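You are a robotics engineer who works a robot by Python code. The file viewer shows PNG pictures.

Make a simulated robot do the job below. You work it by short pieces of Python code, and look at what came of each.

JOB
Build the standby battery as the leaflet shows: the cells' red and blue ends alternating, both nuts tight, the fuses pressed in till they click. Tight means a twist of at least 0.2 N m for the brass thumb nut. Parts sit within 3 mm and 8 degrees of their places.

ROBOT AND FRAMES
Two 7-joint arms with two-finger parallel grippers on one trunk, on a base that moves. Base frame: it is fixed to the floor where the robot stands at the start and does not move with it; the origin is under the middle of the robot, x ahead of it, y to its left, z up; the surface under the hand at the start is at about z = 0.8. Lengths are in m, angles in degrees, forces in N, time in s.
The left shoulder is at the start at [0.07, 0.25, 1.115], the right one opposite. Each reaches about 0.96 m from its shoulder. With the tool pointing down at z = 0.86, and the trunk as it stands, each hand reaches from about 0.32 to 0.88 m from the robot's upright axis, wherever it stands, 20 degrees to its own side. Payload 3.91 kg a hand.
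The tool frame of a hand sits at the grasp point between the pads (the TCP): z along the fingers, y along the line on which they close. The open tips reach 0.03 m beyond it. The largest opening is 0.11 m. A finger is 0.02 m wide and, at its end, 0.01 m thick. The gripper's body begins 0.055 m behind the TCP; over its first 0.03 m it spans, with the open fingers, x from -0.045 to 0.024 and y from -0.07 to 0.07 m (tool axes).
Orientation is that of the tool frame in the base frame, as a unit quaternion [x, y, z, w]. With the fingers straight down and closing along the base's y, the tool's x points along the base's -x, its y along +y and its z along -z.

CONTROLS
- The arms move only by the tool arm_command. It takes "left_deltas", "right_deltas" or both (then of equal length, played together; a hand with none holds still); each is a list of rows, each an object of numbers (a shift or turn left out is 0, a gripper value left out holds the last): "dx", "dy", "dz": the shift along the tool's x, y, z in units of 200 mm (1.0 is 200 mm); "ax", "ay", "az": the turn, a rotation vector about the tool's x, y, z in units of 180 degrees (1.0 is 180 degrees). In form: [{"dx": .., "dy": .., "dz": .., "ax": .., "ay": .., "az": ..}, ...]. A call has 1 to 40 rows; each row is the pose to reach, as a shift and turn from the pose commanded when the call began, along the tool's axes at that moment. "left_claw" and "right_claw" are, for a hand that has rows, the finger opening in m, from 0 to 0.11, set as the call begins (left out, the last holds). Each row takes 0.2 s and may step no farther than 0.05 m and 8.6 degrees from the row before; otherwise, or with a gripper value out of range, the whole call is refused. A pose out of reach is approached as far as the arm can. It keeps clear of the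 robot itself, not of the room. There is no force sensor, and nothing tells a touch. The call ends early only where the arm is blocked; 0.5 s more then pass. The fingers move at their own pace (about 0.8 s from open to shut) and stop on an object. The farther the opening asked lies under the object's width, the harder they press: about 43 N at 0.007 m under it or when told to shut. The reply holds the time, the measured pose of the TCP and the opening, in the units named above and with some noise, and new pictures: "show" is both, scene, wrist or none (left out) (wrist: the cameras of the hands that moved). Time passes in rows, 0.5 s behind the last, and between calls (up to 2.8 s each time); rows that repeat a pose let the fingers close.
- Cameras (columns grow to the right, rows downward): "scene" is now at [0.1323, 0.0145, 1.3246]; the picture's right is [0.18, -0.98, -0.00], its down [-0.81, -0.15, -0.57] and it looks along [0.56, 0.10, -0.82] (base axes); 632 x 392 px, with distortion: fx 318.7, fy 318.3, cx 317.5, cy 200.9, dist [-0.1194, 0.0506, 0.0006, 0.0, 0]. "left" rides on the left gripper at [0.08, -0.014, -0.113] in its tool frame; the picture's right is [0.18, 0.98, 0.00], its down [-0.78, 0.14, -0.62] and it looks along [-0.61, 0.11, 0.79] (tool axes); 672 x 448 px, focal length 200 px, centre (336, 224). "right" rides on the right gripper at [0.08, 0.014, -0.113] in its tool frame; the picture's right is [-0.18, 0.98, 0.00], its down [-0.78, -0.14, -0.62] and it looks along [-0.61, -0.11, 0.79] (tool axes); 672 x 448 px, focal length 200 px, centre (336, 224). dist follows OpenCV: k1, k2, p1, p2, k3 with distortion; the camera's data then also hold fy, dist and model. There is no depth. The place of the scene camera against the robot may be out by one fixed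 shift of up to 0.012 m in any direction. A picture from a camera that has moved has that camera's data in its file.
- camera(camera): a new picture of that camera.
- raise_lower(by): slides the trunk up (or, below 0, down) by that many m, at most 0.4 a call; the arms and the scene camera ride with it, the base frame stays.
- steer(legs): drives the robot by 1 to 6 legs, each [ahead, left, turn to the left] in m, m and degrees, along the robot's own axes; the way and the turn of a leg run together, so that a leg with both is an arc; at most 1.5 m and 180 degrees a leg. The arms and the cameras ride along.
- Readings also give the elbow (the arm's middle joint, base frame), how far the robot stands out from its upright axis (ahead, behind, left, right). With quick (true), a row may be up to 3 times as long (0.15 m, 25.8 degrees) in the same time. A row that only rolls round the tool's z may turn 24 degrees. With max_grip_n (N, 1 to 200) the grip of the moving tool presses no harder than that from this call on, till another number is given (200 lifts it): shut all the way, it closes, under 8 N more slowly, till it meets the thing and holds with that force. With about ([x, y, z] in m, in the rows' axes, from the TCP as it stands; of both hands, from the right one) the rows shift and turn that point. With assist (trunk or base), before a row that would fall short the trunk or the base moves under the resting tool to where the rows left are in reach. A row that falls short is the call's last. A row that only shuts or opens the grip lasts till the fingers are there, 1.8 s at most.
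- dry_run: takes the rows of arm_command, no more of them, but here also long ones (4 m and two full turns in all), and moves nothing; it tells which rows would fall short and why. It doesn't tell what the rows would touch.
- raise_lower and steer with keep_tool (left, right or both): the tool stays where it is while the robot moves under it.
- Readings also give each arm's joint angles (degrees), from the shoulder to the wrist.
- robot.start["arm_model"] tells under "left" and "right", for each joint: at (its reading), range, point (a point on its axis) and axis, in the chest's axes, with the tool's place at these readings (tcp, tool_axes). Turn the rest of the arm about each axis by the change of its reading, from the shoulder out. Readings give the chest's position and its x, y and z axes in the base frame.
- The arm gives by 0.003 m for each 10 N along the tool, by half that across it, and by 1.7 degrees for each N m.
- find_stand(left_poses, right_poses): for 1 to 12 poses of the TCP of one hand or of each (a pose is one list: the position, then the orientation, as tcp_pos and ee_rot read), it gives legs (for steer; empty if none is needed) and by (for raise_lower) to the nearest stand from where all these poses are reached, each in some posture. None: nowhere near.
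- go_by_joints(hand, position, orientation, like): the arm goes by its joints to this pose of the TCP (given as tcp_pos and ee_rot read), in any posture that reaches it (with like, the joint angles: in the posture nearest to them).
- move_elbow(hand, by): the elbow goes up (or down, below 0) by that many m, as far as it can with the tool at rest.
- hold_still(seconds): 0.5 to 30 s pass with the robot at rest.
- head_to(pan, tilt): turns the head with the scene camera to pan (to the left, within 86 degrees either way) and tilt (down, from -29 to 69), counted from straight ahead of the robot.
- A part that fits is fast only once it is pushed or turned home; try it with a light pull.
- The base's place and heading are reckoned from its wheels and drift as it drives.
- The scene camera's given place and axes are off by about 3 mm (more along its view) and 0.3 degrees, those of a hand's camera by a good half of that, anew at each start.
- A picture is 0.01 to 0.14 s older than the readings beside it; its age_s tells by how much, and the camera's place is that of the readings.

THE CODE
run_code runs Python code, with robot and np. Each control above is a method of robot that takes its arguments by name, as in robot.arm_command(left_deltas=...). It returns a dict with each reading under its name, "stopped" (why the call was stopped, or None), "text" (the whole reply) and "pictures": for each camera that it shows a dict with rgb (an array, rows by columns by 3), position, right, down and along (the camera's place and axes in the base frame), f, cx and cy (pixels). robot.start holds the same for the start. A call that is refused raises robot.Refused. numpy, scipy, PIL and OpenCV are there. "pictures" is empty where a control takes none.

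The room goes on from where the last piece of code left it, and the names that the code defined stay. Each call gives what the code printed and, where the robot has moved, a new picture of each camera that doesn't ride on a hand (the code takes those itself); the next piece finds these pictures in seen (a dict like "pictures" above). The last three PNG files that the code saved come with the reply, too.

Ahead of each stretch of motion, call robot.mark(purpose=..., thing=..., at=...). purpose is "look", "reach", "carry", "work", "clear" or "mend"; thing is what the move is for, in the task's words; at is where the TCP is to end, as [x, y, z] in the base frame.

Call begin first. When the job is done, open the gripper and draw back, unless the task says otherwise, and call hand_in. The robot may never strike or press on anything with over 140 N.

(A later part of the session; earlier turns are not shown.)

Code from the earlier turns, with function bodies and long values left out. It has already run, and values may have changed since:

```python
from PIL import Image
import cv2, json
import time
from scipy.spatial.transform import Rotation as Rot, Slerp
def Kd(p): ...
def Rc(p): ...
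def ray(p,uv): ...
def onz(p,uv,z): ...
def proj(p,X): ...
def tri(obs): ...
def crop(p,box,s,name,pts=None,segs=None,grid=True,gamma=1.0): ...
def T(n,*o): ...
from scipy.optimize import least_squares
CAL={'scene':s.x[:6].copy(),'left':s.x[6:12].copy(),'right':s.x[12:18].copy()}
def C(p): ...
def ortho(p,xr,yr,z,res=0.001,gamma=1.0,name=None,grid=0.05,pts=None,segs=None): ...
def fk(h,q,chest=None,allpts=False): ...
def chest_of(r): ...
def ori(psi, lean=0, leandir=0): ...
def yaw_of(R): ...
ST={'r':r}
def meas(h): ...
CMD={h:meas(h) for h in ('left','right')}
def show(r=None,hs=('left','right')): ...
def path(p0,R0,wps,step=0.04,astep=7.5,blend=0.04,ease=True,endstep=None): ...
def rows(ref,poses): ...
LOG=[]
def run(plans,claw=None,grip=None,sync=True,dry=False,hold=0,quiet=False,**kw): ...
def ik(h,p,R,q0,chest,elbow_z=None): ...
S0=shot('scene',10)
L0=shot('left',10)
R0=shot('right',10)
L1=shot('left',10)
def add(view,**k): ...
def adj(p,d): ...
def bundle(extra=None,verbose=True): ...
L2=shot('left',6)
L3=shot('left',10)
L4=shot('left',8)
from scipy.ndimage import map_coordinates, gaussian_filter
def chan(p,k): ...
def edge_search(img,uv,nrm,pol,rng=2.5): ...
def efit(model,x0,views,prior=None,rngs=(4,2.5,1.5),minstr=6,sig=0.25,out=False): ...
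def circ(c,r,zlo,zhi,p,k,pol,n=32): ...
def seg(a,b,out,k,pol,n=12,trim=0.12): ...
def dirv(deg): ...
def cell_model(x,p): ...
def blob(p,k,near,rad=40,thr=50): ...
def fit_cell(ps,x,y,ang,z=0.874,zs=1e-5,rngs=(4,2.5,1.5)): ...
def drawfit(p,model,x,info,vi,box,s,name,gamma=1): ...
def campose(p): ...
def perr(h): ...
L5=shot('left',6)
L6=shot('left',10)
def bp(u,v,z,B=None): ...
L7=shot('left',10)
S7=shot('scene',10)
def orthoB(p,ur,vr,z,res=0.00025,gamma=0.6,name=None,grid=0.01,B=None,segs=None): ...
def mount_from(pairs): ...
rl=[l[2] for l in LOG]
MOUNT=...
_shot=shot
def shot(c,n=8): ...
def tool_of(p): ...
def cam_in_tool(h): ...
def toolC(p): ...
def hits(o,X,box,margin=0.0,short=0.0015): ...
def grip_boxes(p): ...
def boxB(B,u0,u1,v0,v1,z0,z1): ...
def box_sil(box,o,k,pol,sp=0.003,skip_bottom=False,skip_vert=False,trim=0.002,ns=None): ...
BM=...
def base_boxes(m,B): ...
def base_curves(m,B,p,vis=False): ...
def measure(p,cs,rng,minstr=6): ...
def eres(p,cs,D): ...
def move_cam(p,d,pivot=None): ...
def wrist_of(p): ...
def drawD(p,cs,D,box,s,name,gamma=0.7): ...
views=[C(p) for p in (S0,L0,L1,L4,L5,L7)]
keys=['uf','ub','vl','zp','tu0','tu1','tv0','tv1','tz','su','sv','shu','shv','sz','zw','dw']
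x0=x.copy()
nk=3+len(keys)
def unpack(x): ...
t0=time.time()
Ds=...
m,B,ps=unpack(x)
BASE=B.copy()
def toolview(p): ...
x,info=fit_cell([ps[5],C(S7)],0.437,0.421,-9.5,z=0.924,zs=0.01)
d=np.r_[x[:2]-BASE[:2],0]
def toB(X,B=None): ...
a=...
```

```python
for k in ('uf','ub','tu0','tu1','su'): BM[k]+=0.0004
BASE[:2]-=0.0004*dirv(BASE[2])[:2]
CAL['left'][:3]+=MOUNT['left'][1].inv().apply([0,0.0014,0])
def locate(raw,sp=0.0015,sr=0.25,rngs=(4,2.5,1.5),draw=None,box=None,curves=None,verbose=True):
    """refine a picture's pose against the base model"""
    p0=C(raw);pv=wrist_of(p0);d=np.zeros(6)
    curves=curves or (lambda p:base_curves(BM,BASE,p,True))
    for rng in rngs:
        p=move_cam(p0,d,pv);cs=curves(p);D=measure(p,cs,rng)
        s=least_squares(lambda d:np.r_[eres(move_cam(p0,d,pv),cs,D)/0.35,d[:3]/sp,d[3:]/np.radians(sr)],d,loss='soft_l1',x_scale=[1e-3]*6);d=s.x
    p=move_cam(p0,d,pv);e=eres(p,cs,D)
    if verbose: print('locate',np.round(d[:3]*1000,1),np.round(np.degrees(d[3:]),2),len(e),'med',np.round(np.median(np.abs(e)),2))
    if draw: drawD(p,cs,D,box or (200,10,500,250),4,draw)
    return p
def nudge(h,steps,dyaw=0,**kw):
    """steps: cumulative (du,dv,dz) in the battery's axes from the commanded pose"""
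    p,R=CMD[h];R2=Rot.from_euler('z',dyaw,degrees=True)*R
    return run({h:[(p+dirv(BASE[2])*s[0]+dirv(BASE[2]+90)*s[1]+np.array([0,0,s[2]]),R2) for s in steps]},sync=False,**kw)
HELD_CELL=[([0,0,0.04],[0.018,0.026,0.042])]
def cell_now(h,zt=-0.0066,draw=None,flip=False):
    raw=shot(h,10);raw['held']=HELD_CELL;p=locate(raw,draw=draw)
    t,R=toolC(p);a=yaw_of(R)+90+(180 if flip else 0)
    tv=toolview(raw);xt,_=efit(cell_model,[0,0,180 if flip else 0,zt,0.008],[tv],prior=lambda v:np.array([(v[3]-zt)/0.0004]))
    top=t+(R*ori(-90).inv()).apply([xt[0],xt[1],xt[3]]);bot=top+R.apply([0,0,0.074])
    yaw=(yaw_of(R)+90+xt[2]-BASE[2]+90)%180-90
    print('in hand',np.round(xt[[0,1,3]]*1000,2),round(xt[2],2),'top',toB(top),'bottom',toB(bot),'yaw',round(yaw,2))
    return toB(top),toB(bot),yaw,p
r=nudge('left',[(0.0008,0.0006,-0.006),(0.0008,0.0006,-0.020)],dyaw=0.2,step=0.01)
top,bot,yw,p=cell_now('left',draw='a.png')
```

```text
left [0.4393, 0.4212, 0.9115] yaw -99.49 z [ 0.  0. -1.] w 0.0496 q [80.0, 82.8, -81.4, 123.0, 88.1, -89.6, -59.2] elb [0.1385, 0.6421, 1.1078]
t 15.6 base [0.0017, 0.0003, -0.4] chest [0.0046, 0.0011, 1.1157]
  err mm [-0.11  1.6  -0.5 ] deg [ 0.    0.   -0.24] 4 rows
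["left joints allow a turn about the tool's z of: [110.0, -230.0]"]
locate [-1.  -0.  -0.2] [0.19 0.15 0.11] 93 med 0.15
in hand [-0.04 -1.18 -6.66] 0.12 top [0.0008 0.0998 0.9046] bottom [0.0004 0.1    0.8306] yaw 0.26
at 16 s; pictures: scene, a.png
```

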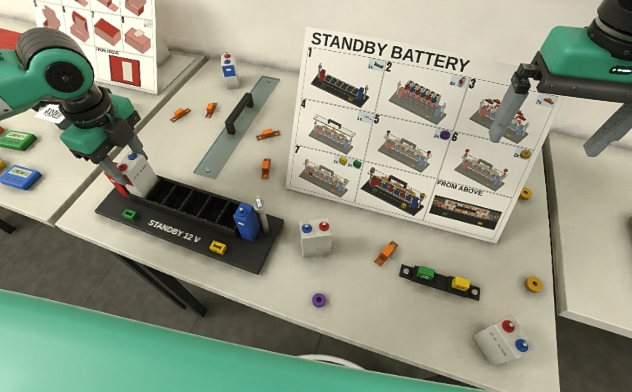

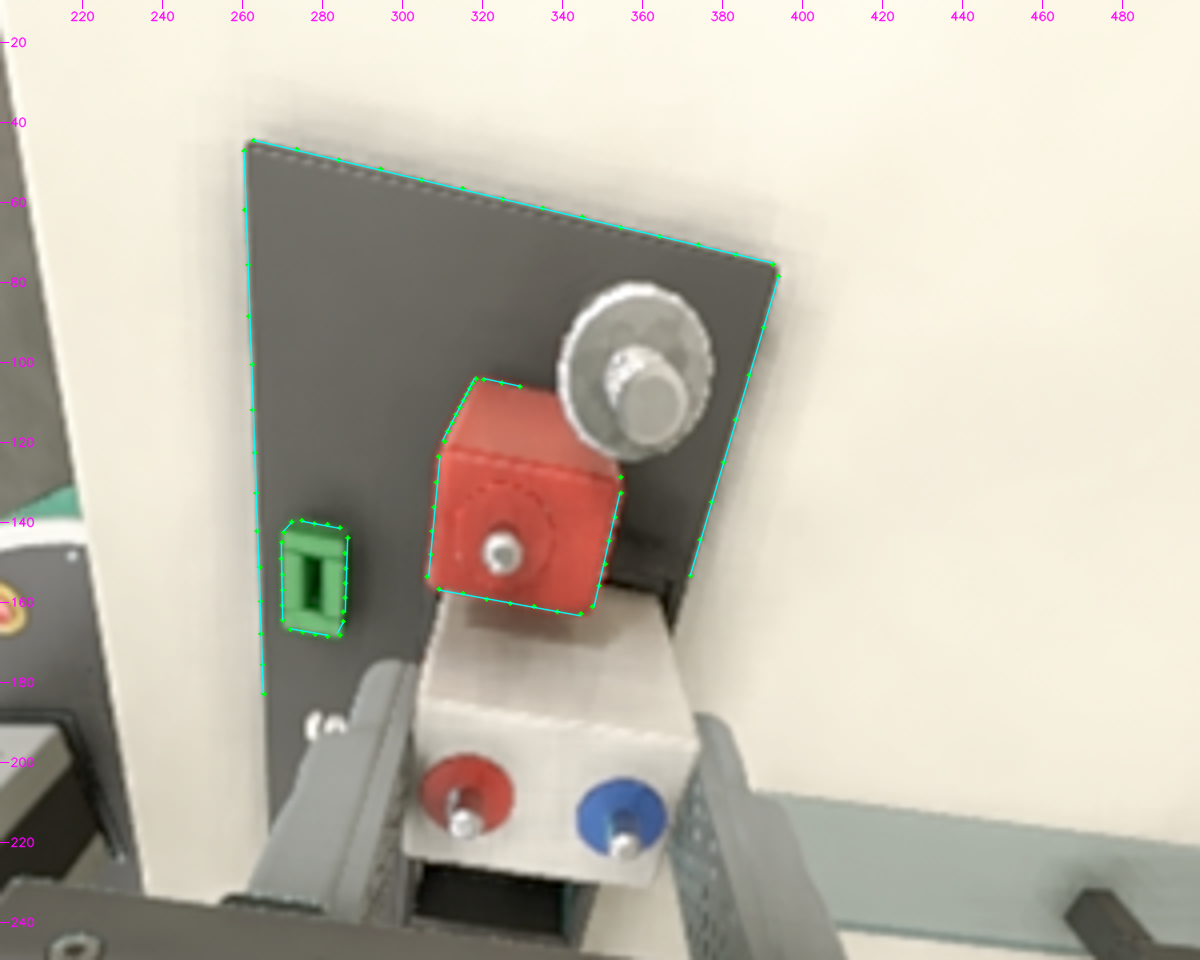

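```python
r=nudge('left',[(-0.0004,0,-0.020)],step=0.01)
top,bot,yw,p=cell_now('left',draw='a.png')
```

```text
left [0.4393, 0.4213, 0.8934] yaw -99.49 z [ 0.0013 -0.0015 -1.    ] w 0.0496 q [77.9, 82.7, -82.4, 122.8, 86.2, -87.1, -59.3] elb [0.1437, 0.6424, 1.1051]
t 16.7 base [0.0017, 0.0003, -0.4] chest [0.0042, 0.0009, 1.1158]
  err mm [0.29 1.63 1.4 ] deg [-0.09 -0.07 -0.24] 4 rows
["left joints allow a turn about the tool's z of: [110.0, -230.0]"]
locate [-1.1 -0.9 -0.1] [0.   0.19 0.25] 93 med 0.15
in hand [-0.05 -1.14 -6.62] 0.12 top [0.0001 0.1    0.8858] bottom [-0.0001  0.1     0.8118] yaw 0.24
at 17 s; pictures: scene, a.png
```

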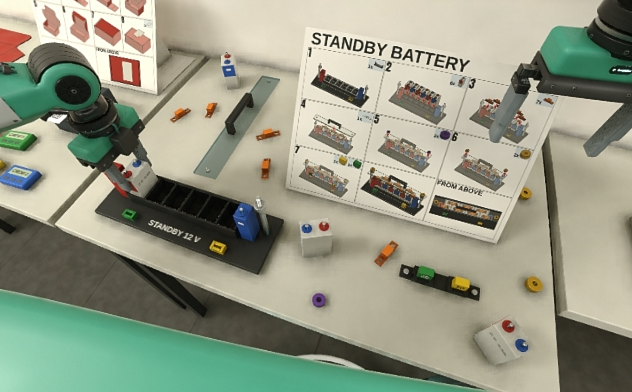

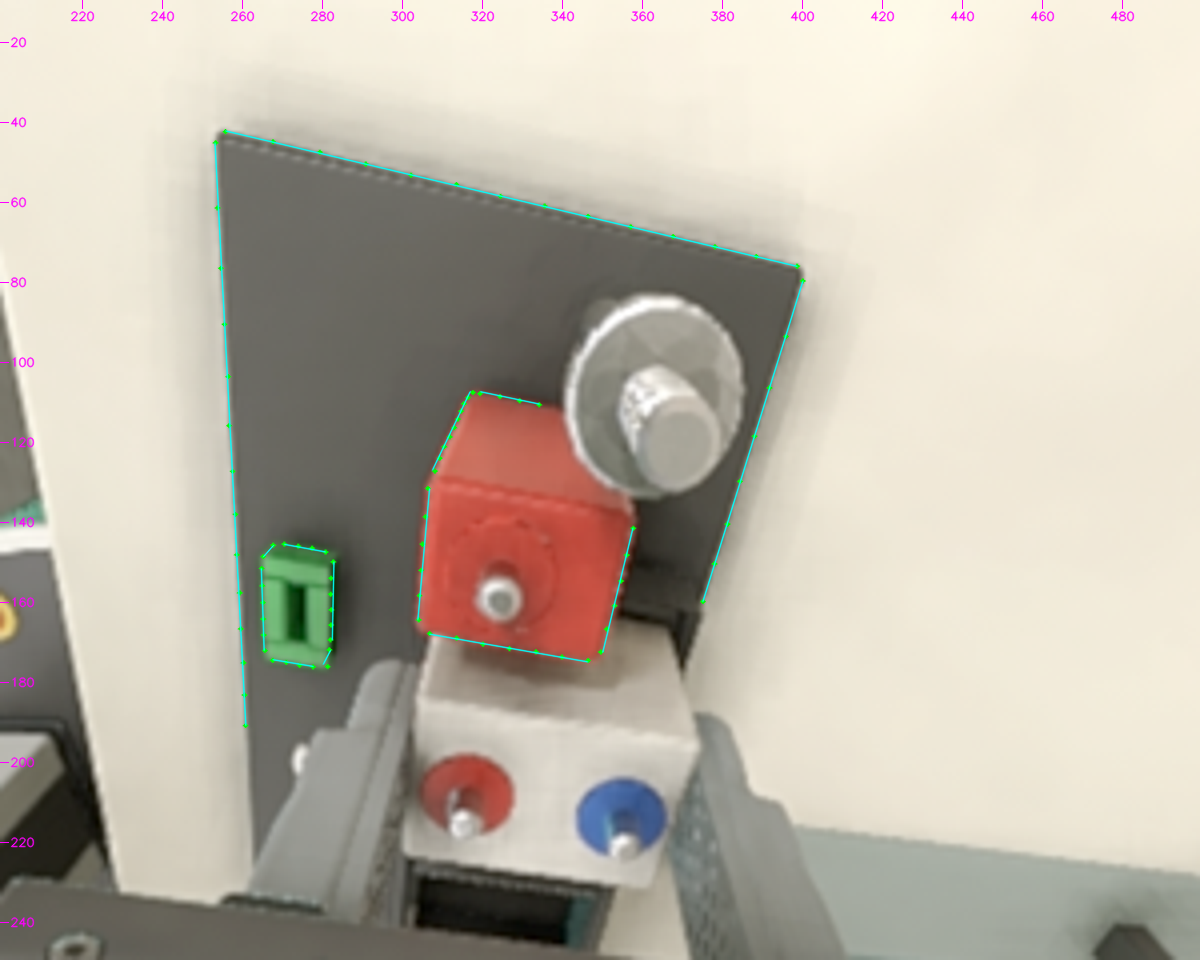

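```python
xC,_=fit_cell([C(S0),C(R0)],0.386,0.0636,108.5)
robot.mark(purpose='clear',thing='first cell',at=list(bp(0,0.1,0.97)))
r=run({'left':[]},claw={'left':0.08},sync=False,quiet=True)
robot.mark(purpose='reach',thing='second cell',at=[xC[0],xC[1],0.88])
p0=meas('left')[0]
r=run({'left':[((p0[0],p0[1],0.985),ori(-102)),((xC[0],xC[1],0.985),ori(xC[2]-270)),((xC[0],xC[1],0.925),None)]},blend=0.04)
L8=shot('left');S8=shot('scene')
x,info=fit_cell([C(L8)],*xC[:3])
crop(L8,(0,0,672,448),2,'a.png')
# leaflet, rectified
H=cv2.getPerspectiveTransform(np.float32([(306,26),(565,88),(497,242.5),(285.5,187)]),np.float32([(0,0),(1600,0),(1600,1140),(0,1140)]))
Image.fromarray(cv2.warpPerspective(S8['rgb'],H,(1600,1140),flags=cv2.INTER_LANCZOS4)).save('b.png')
```

```text
cell [  0.3864   0.0635 109.098    0.874    0.008 ] 118 0.13
["left joints allow a turn about the tool's z of: [110.0, -230.0]"]
left [0.3875, 0.0628, 0.9235] yaw -160.77 z [-0.0023  0.0016 -1.    ] w 0.0799 q [85.8, 29.5, -86.1, 129.6, 88.3, -93.8, -60.8] elb [0.4292, 0.4295, 1.0908]
t 21.1 base [0.0017, 0.0003, -0.4] chest [0.0043, -0.0007, 1.1171]
  err mm [ 1.07 -0.71 -1.5 ] deg [0.09 0.13 0.13] 14 rows
["left joints allow a turn about the tool's z of: [110.0, -230.0]"]
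cell [  0.3858   0.064  108.6707   0.874    0.0081] 65 0.11
at 21 s; pictures: scene, a.png, b.png
```

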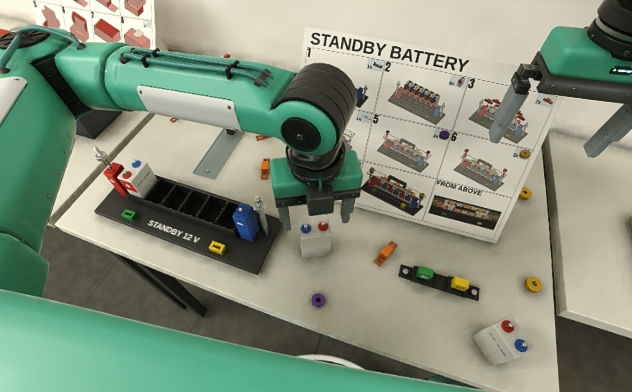

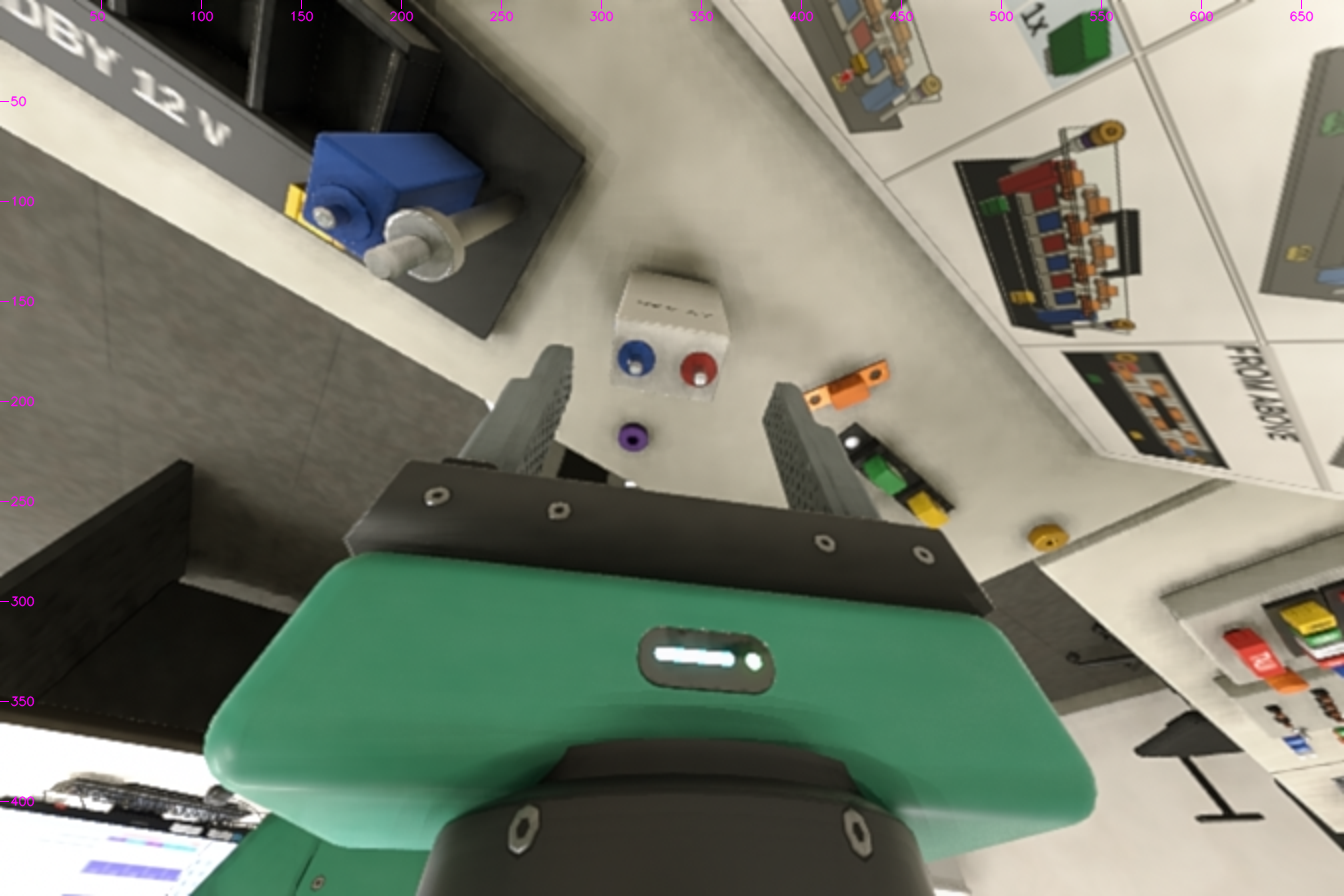

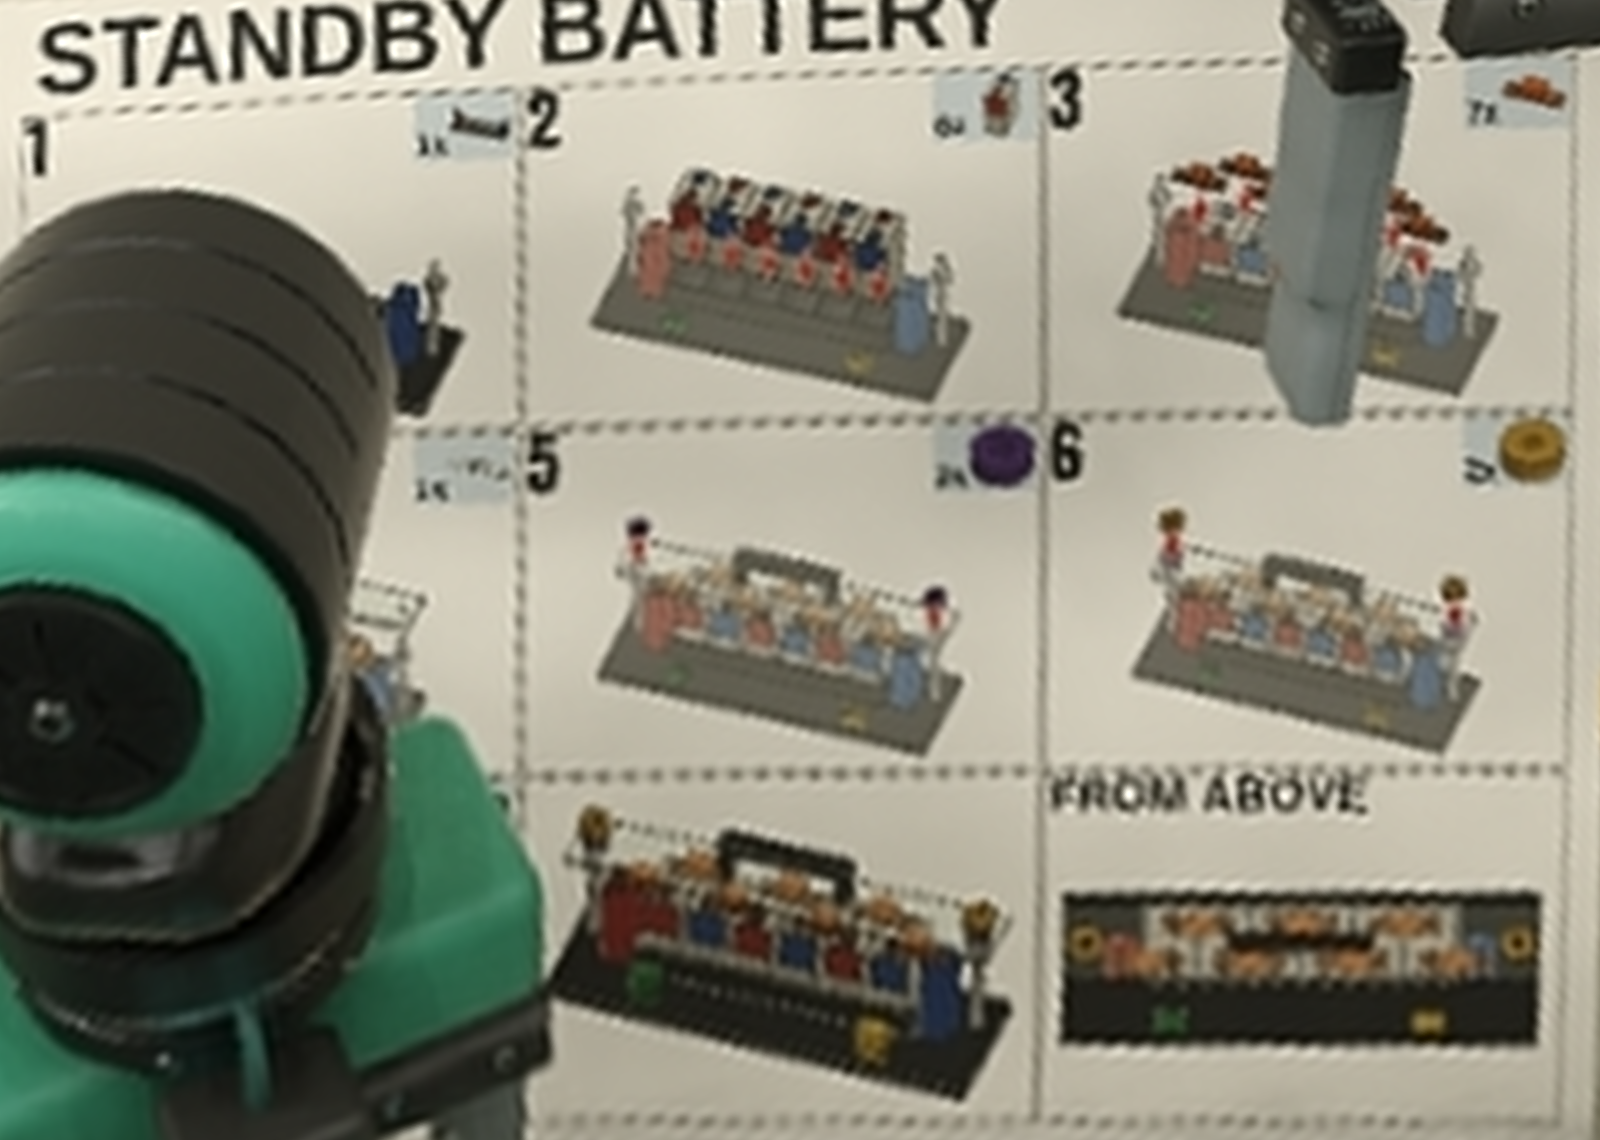

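```python
def rel_move(h,p,target,psi=None,via=None,**kw):
    """move so that the tool, as the calibrated picture p has it, comes to target"""
    t,R=toolC(p);c,Rcm=CMD[h]
    R2=Rcm if psi is None else Rot.from_euler('z',(psi-yaw_of(R)+180)%360-180,degrees=True)*Rcm
    d=np.array(target)-t
    w=[(c+d,R2)] if via is None else [(c+np.r_[d[:2],d[2]*via],R2),(c+d,R2)]
    return run({h:w},sync=False,**kw)
def grab_cell(h,p,x,zt=0.880):
    t,R=toolC(p);psi=min([x[2]-90+180*k for k in range(-3,3)],key=lambda a:abs(a-yaw_of(R)))
    e0=meas(h)[0]-CMD[h][0]
    rel_move(h,p,(x[0],x[1],zt),psi,via=0.4,step=0.02)
    e=np.linalg.norm(meas(h)[0]-CMD[h][0]-e0)
    if e>0.004: print('NOT REACHED',e);return False
    r=run({h:[]},claw={h:0.038},sync=False,quiet=True);print('width',r[h+'_width'])
    return 0.046<r[h+'_width']<0.052
ok=grab_cell('left',C(L8),x)
if ok:
    L9=shot('left');fit_cell([toolview(L9)],0,0,180,z=-0.006,zs=.01)
    robot.mark(purpose='carry',thing='second cell',at=list(bp(0,-0.02,0.892)))
    p0=meas('left')[0]
    r=run({'left':[((p0[0],p0[1],0.97),meas('left')[1]),((p0[0],p0[1],1.03),None),(bp(0,-0.02,1.03),ori(BASE[2]-90)),(bp(0,-0.02,0.932),None)]},blend=0.05)
    top,bot,yw,p=cell_now('left',zt=-0.006,flip=True,draw='a.png')
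```

```text
left [0.387, 0.0641, 0.8808] yaw -161.13 z [-0.0049  0.0053 -1.    ] w 0.0799 q [81.8, 30.0, -89.9, 129.3, 82.1, -91.6, -61.9] elb [0.4252, 0.4315, 1.0685]
t 22.5 base [0.0017, 0.0003, -0.4] chest [0.0043, -0.0007, 1.1171]
  err mm [ 1.14 -1.94 -0.28] deg [0.3  0.28 0.38] 4 rows
["left joints allow a turn about the tool's z of: [110.0, -240.0]"]
["left joints allow a turn about the tool's z of: [110.0, -240.0]"]
width 0.0495
cell [ -0.0001   0.0002 179.759   -0.0071   0.0082] 48 0.07
left [0.4176, 0.3007, 0.9314] yaw -99.82 z [ 0.0082 -0.0035 -1.    ] w 0.0495 q [85.0, 70.4, -83.5, 132.9, 89.6, -92.1, -37.4] elb [0.2248, 0.6194, 1.108]
t 27.3 base [0.0017, 0.0003, -0.4] chest [0.004, 0.0008, 1.1162]
  err mm [-0.11 -1.11 -0.6 ] deg [-0.2  -0.47 -0.43] 14 rows
["left joints allow a turn about the tool's z of: [130.0, -210.0]"]
locate [-0.7 -5.6 -2.5] [ 0.99  0.29 -0.19] 58 med 0.34
in hand [-0.17  0.84 -6.23] 179.87 top [-0.0016 -0.0218  0.9209] bottom [-0.0017 -0.0207  0.8469] yaw -0.79
at 27 s; pictures: scene, a.png
```

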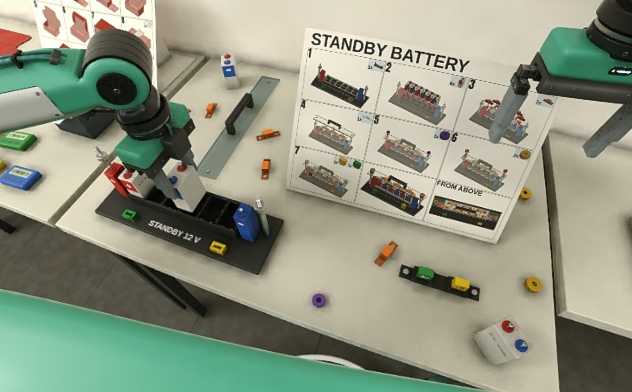

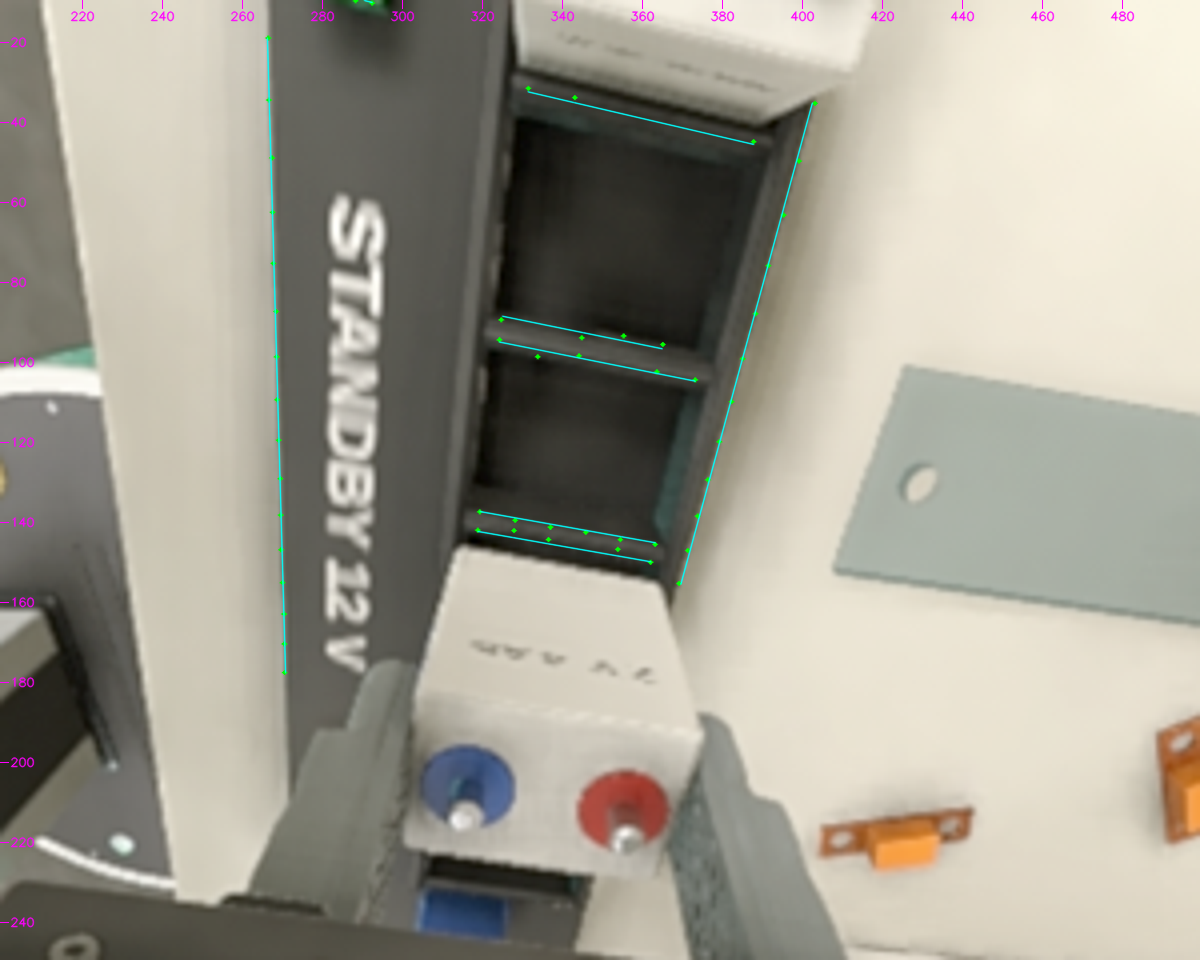

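```python
L10=shot('left',16);L10['held']=HELD_CELL;S10=shot('scene',16)
Sref=locate(S0,sp=0.002,sr=0.2)
def plate_map(p,ur,vr,z,res=0.0004):
    us=np.arange(ur[0],ur[1],res);vs=np.arange(vr[0],vr[1],res);Vv,U=np.meshgrid(vs,us)
    X=np.r_[BASE[:2],z]+U.reshape(-1,1)*dirv(BASE[2])+Vv.reshape(-1,1)*dirv(BASE[2]+90)
    uv=proj(p,X);im=cv2.remap(chan(p,'lum').astype(np.float32),uv[:,0].reshape(U.shape).astype(np.float32),uv[:,1].reshape(U.shape).astype(np.float32),cv2.INTER_CUBIC)
    return im,X,uv
TP=[(-0.062,-0.034),(-0.066,0.066)]
im,_,_=plate_map(Sref,(-0.075,-0.03),(-0.08,0.08),BM['zp'],0.0002)
im2,_,_=plate_map(C(L10),(-0.075,-0.03),(-0.08,0.08),BM['zp'],0.0002)
im3,_,_=plate_map(locate(L0),(-0.075,-0.03),(-0.08,0.08),BM['zp'],0.0002)
im4,_,_=plate_map(locate(L4),(-0.075,-0.03),(-0.08,0.08),BM['zp'],0.0002)
Image.fromarray(np.clip(np.vstack([i[::-1,::-1] for i in (im,im2,im3,im4)]),0,255).astype(np.uint8)).save('a.png')
crop(S10,(100,130,290,280),7,'b.png',gamma=0.7)
```

```text
locate [-1.3  0.2  0.6] [ 0.04  0.06 -0.05] 195 med 0.15
locate [ 1.3 -1.   0.3] [0.11 0.07 0.8 ] 147 med 0.33
locate [-1.1  1.5  1.5] [-0.02  0.22  0.1 ] 58 med 0.19
at 27 s; pictures: a.png, b.png
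```

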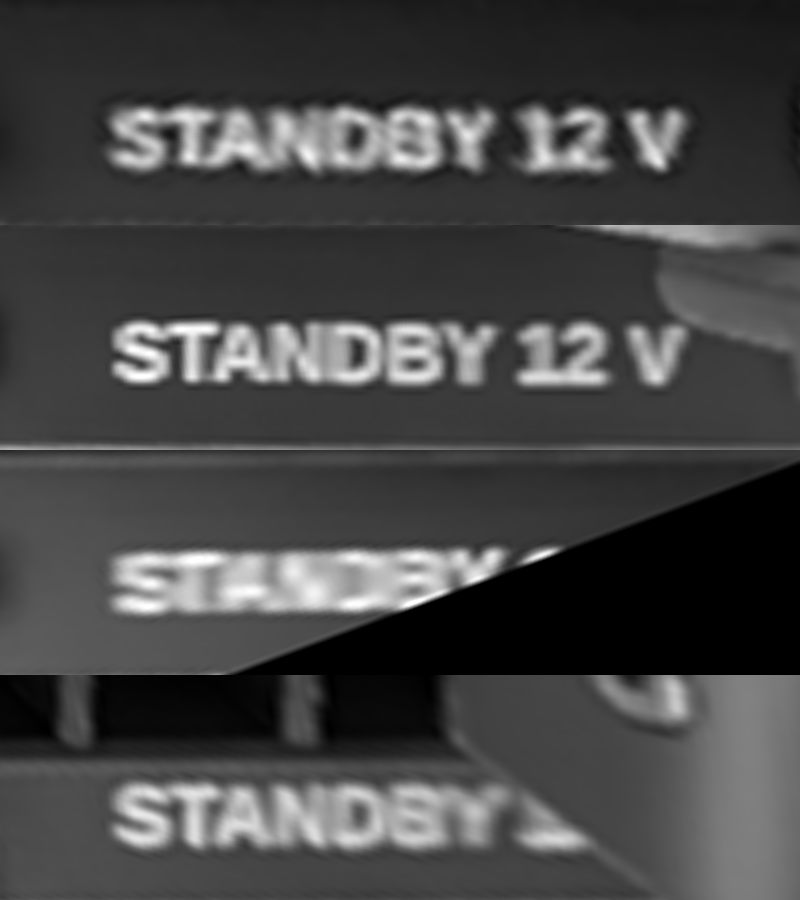

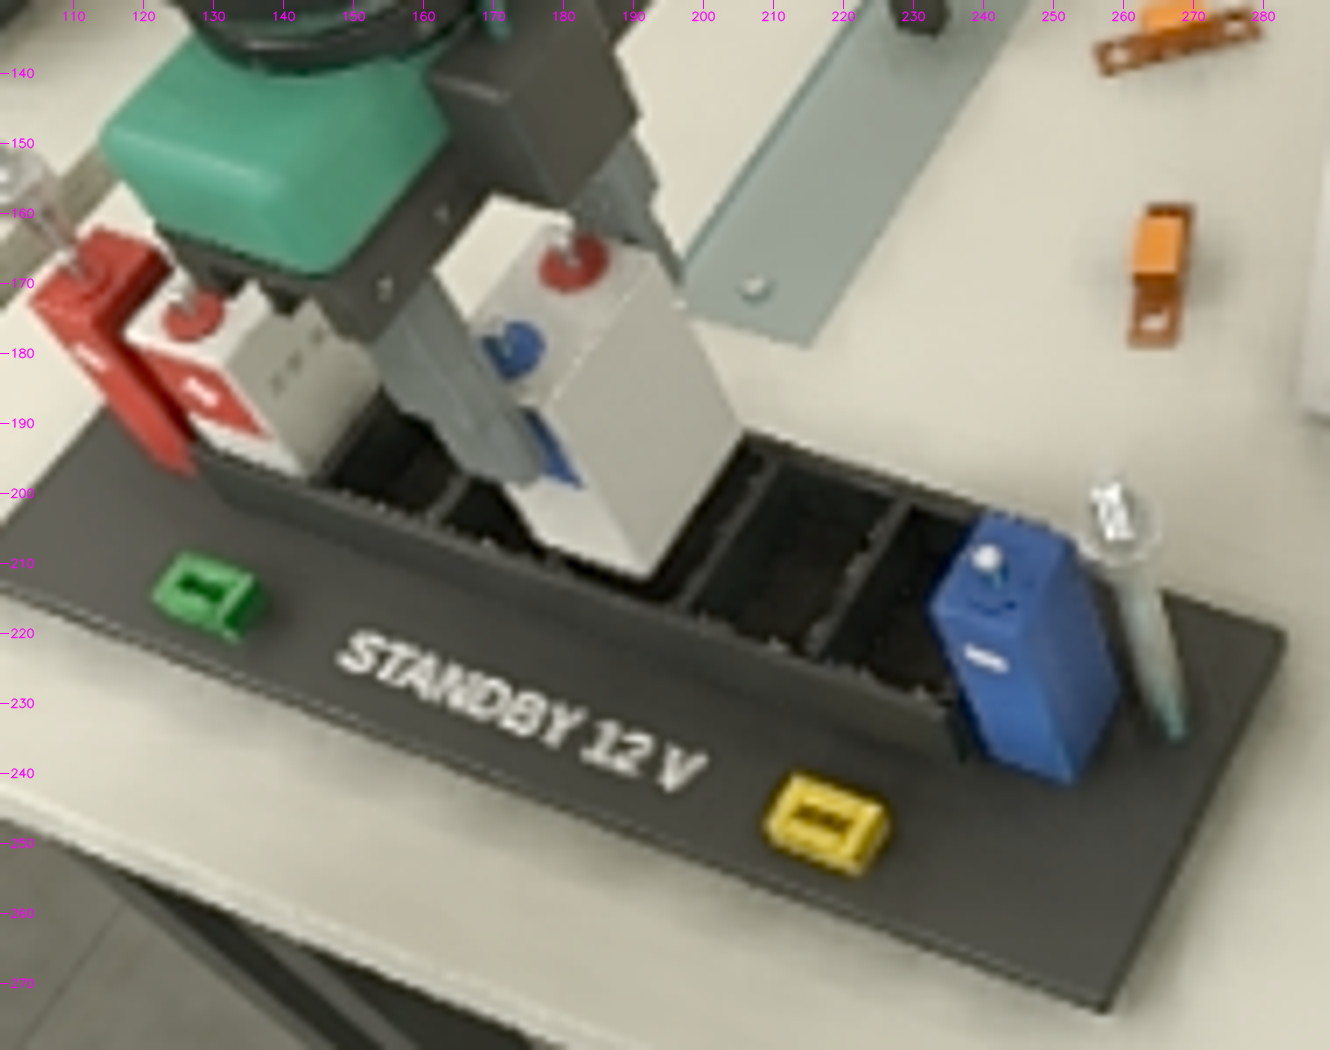

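```python
TXT=[(0.034,0.062),(0.012,0.036),(-0.022,0.012),(-0.061,-0.021)]
TREF=[Sref]
def text_obs(p,extra_boxes=()):
    out=[]
    gb=grip_boxes(p)+[b for n,b in base_boxes(BM,BASE).items() if n!='plate']+list(extra_boxes)+PLACED
    for vr in TXT:
        ur=(-0.067,-0.048)
        T_,X,_=plate_map(TREF[0],ur,vr,BM['zp'])
        I,X2,uv=plate_map(p,(ur[0]-0.004,ur[1]+0.004),(vr[0]-0.004,vr[1]+0.004),BM['zp'])
        uv=proj(p,X[::7])
        if uv.min()<2 or uv[:,0].max()>p['rgb'].shape[1]-3 or uv[:,1].max()>p['rgb'].shape[0]-3 or (((X[::7]-p['position'])@Rc(p))[:,2]<0.03).any(): continue
        if any(hits(p['position'],X[::7],b).mean()>0.01 for b in gb): continue
        cc=cv2.matchTemplate(gaussian_filter(I,1.5),gaussian_filter(T_,1.0),cv2.TM_CCOEFF_NORMED)
        i,j=np.unravel_index(cc.argmax(),cc.shape)
        if cc.max()<0.8 or not(0<i<cc.shape[0]-1 and 0<j<cc.shape[1]-1): continue
        di=0.5*(cc[i-1,j]-cc[i+1,j])/(cc[i-1,j]-2*cc[i,j]+cc[i+1,j]);dj=0.5*(cc[i,j-1]-cc[i,j+1])/(cc[i,j-1]-2*cc[i,j]+cc[i,j+1])
        c=(np.mean(ur),np.mean(vr));out.append((bp(c[0],c[1],BM['zp']),proj(p,bp(c[0]+(i+di-10)*0.0004,c[1]+(j+dj-10)*0.0004,BM['zp']))))
    return out
CELLS={0.1:(0.0,0.1,0.0)}   # pocket v -> (u,v,yaw)
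PLACED=[]
def set_placed():
    PLACED[:]=[boxB(BASE,-.025,.025,v-.016,v+.016,0.81,0.886) for v in CELLS]
set_placed()
def all_curves(p):
    cs=base_curves(BM,BASE,p,True)
    if p['name']!='scene': cs=[c for c in cs if c[0]!='div']
    out=[]
    for c in cs:
        ok=c[6].copy()
        for b in PLACED: ok&=~hits(p['position'],c[1],b,margin=0.002)
        out.append(c[:6]+(ok,))
    return out
def locate(raw,sp=0.0015,sr=0.25,rngs=(4,2.5,1.5),draw=None,box=None,curves=None,verbose=True,text=True):
    p0=C(raw);pv=wrist_of(p0);d=np.zeros(6);curves=curves or all_curves
    for rng in rngs:
        p=move_cam(p0,d,pv);cs=curves(p);D=measure(p,cs,rng);To=text_obs(p) if text else []
        def f(d):
            q=move_cam(p0,d,pv)
            return np.r_[eres(q,cs,D)/0.5,np.ravel([(proj(q,X)-uv)/0.2 for X,uv in To]),d[:3]/sp,d[3:]/np.radians(sr)]
        s=least_squares(f,d,loss='soft_l1',x_scale=[1e-3]*6);d=s.x
    p=move_cam(p0,d,pv);e=eres(p,cs,D)
    if verbose: print('locate',np.round(d[:3]*1000,1),np.round(np.degrees(d[3:]),2),len(e),'med',np.round(np.median(np.abs(e)),2),'text',[tuple(np.round(proj(p,X)-uv,1)) for X,uv in To])
    if draw: drawD(p,cs,D,box or (200,10,500,250),4,draw)
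    return p
def cell_in_scene(S,u,v,zb,draw=None):
    """held cell's lower edges against the dark tray"""
    def mod(x,p):
        c=lambda a,b:bp(x[0]+a,x[1]+b,zb)
        return [seg(c(-.025,-.016),c(-.025,.016),[0,0,-1],'lum',-1,n=10,trim=.15),seg(c(-.025,-.016),c(.025,-.016),[0,0,-1],'lum',-1,n=14,trim=.15)]
    x,info=efit(mod,[u,v],[S],rngs=(3,1.5))
    if draw: drawfit(S,mod,x,info,0,(100,140,280,260),7,draw,gamma=.7)
    return x
def scene_loc(h_occ=('left','right'),n=12,draw=None):
    S=shot('scene',n);S['occ']=[]
    for h in h_occ:
        t,R=meas(h);R=R.as_matrix();w=ST['r'][h+'_width']
        S['occ']+=[(t+R@[-0.01,0,-0.1],R,[0.04,0.08,0.05]),(t+R@[0,0,0.0],R,[0.018,w/2+0.02,0.075]),(t+R@[0,0,-0.19],R,[0.055,0.055,0.06])]
    return locate(S,sp=0.003,sr=0.25,draw=draw,box=(80,130,300,290))
Lc=locate(L0);Lc=locate(L4)
top,bot,yw,p=cell_now('left',zt=-0.006,flip=True,draw='a.png')
Sl=scene_loc(draw='c.png');print(cell_in_scene(Sl,bot[0],bot[1],bot[2],'b.png'),cell_in_scene(Sl,bot[0],bot[1],bot[2]+0.001))
```

```text
locate [-2.  -1.  -0.2] [-0.   -0.05  0.02] 91 med 0.21 text [(0.0, -0.2)]
locate [-1.1  1.7  1.6] [-0.07  0.22  0.09] 33 med 0.19 text []
locate [-1.6  0.6 -1. ] [-0.03  0.07  0.11] 34 med 0.16 text [(-0.2, -0.5), (-0.3, -0.1), (-0.1, 0.1)]
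in hand [-0.17  0.85 -6.21] 179.86 top [-0.0021 -0.0191  0.9223] bottom [-0.0018 -0.0193  0.8483] yaw -0.5
locate [-2.9  0.3 -0.1] [ 0.01 -0.13 -0.01] 136 med 0.15 text [(0.0, -0.0), (0.0, 0.0), (0.0, -0.0), (0.0, -0.0)]
[-0.0006 -0.0191] [-0.001  -0.0198]
at 27 s; pictures: a.png, c.png, b.png
```

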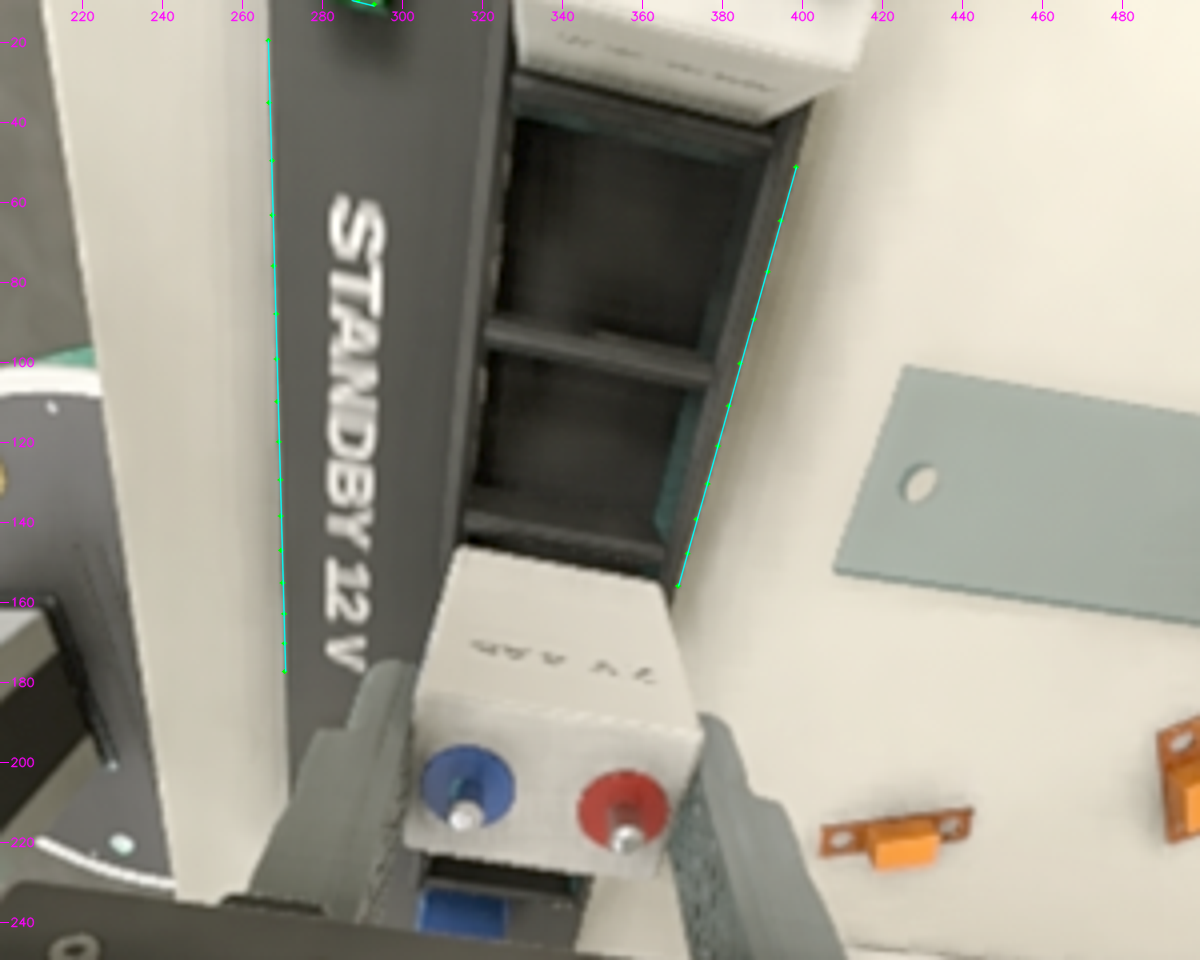

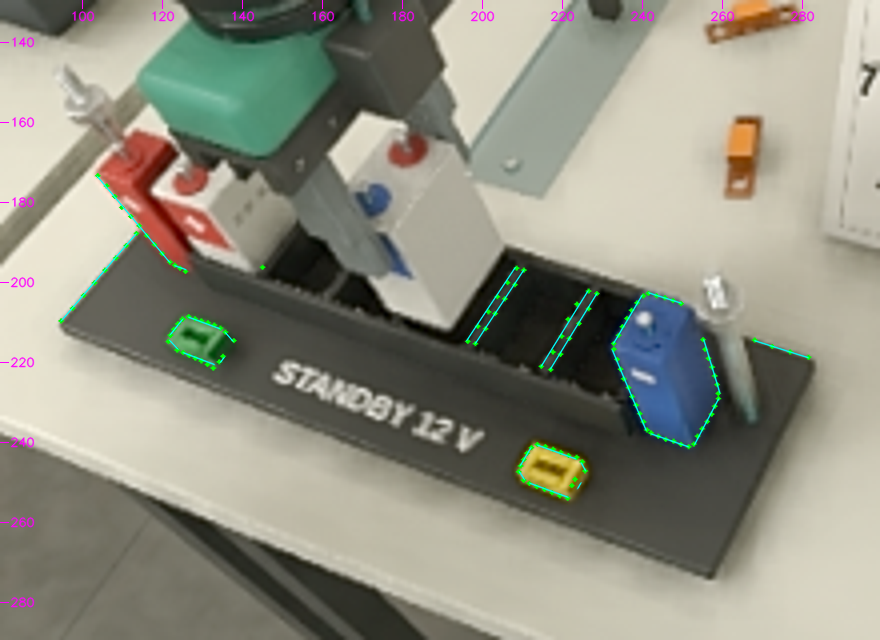

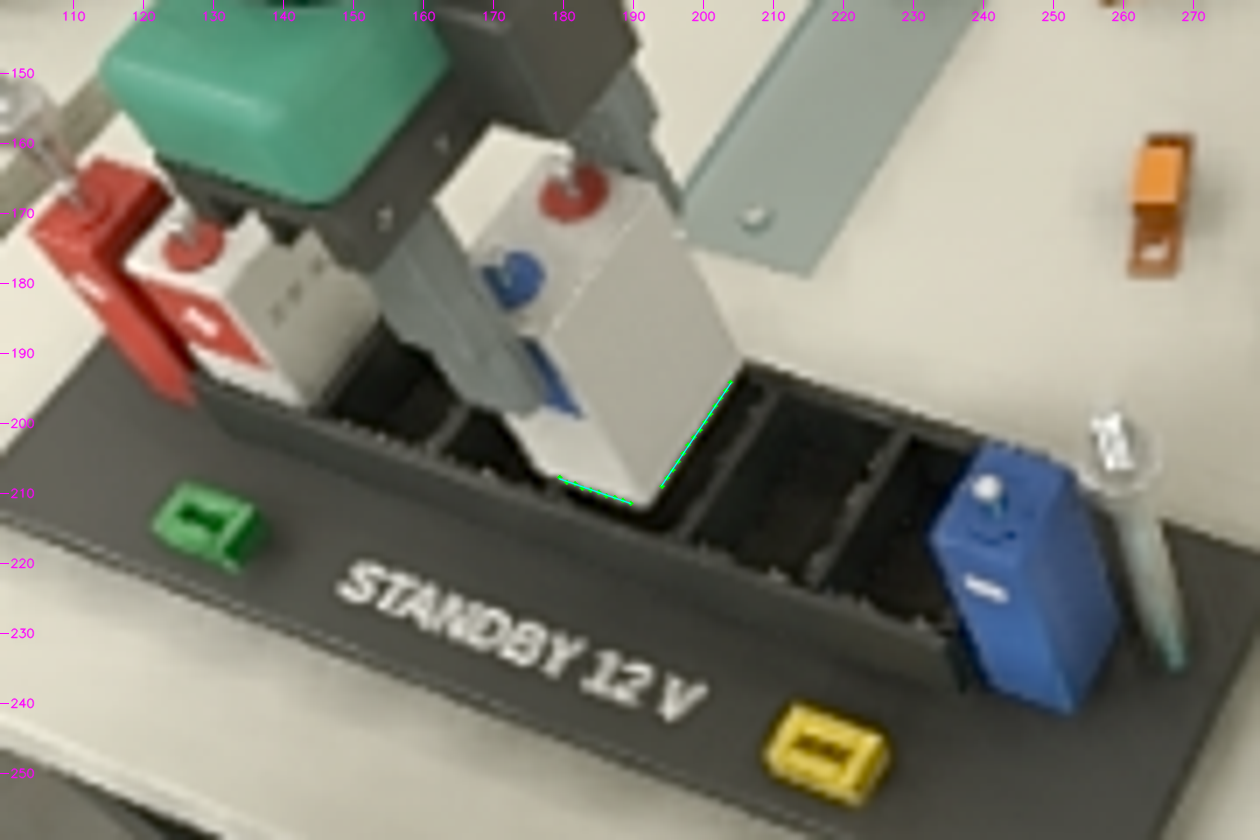

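```python
def seat_cell(h,v,bot,yw,zt,flip):
    du,dv=-bot[0],v-bot[1];dz=0.8116-bot[2]-0.001
    r=nudge(h,[(du,dv,-0.003),(du,dv,dz)],dyaw=-yw,step=0.012,blend=0.003)
    top,bot,yw,p=cell_now(h,zt=zt,flip=flip,draw='a.png')
    return top,bot,yw
top,bot,yw=seat_cell('left',-0.02,bot,yw,-0.006,True)
```

```text
left [0.4183, 0.3004, 0.8933] yaw -99.33 z [-0.0015 -0.0013 -1.    ] w 0.0495 q [80.8, 69.7, -85.7, 132.0, 84.7, -88.9, -37.1] elb [0.2258, 0.6175, 1.0937]
t 28.5 base [0.0017, 0.0003, -0.4] chest [0.0036, 0.0009, 1.1162]
  err mm [-1.07 -0.41 -0.96] deg [-0.07  0.09 -0.44] 5 rows
["left joints allow a turn about the tool's z of: [130.0, -210.0]"]
locate [-1.5  1.  -2.7] [0.02 0.14 0.16] 26 med 0.14 text [(-0.1, -0.5), (-0.2, 0.1), (-0.1, 0.6)]
in hand [-0.16  0.79 -6.34] 179.9 top [-0.0003 -0.0204  0.8846] bottom [-0.0006 -0.0205  0.8106] yaw -0.03
at 29 s; pictures: scene, a.png
```

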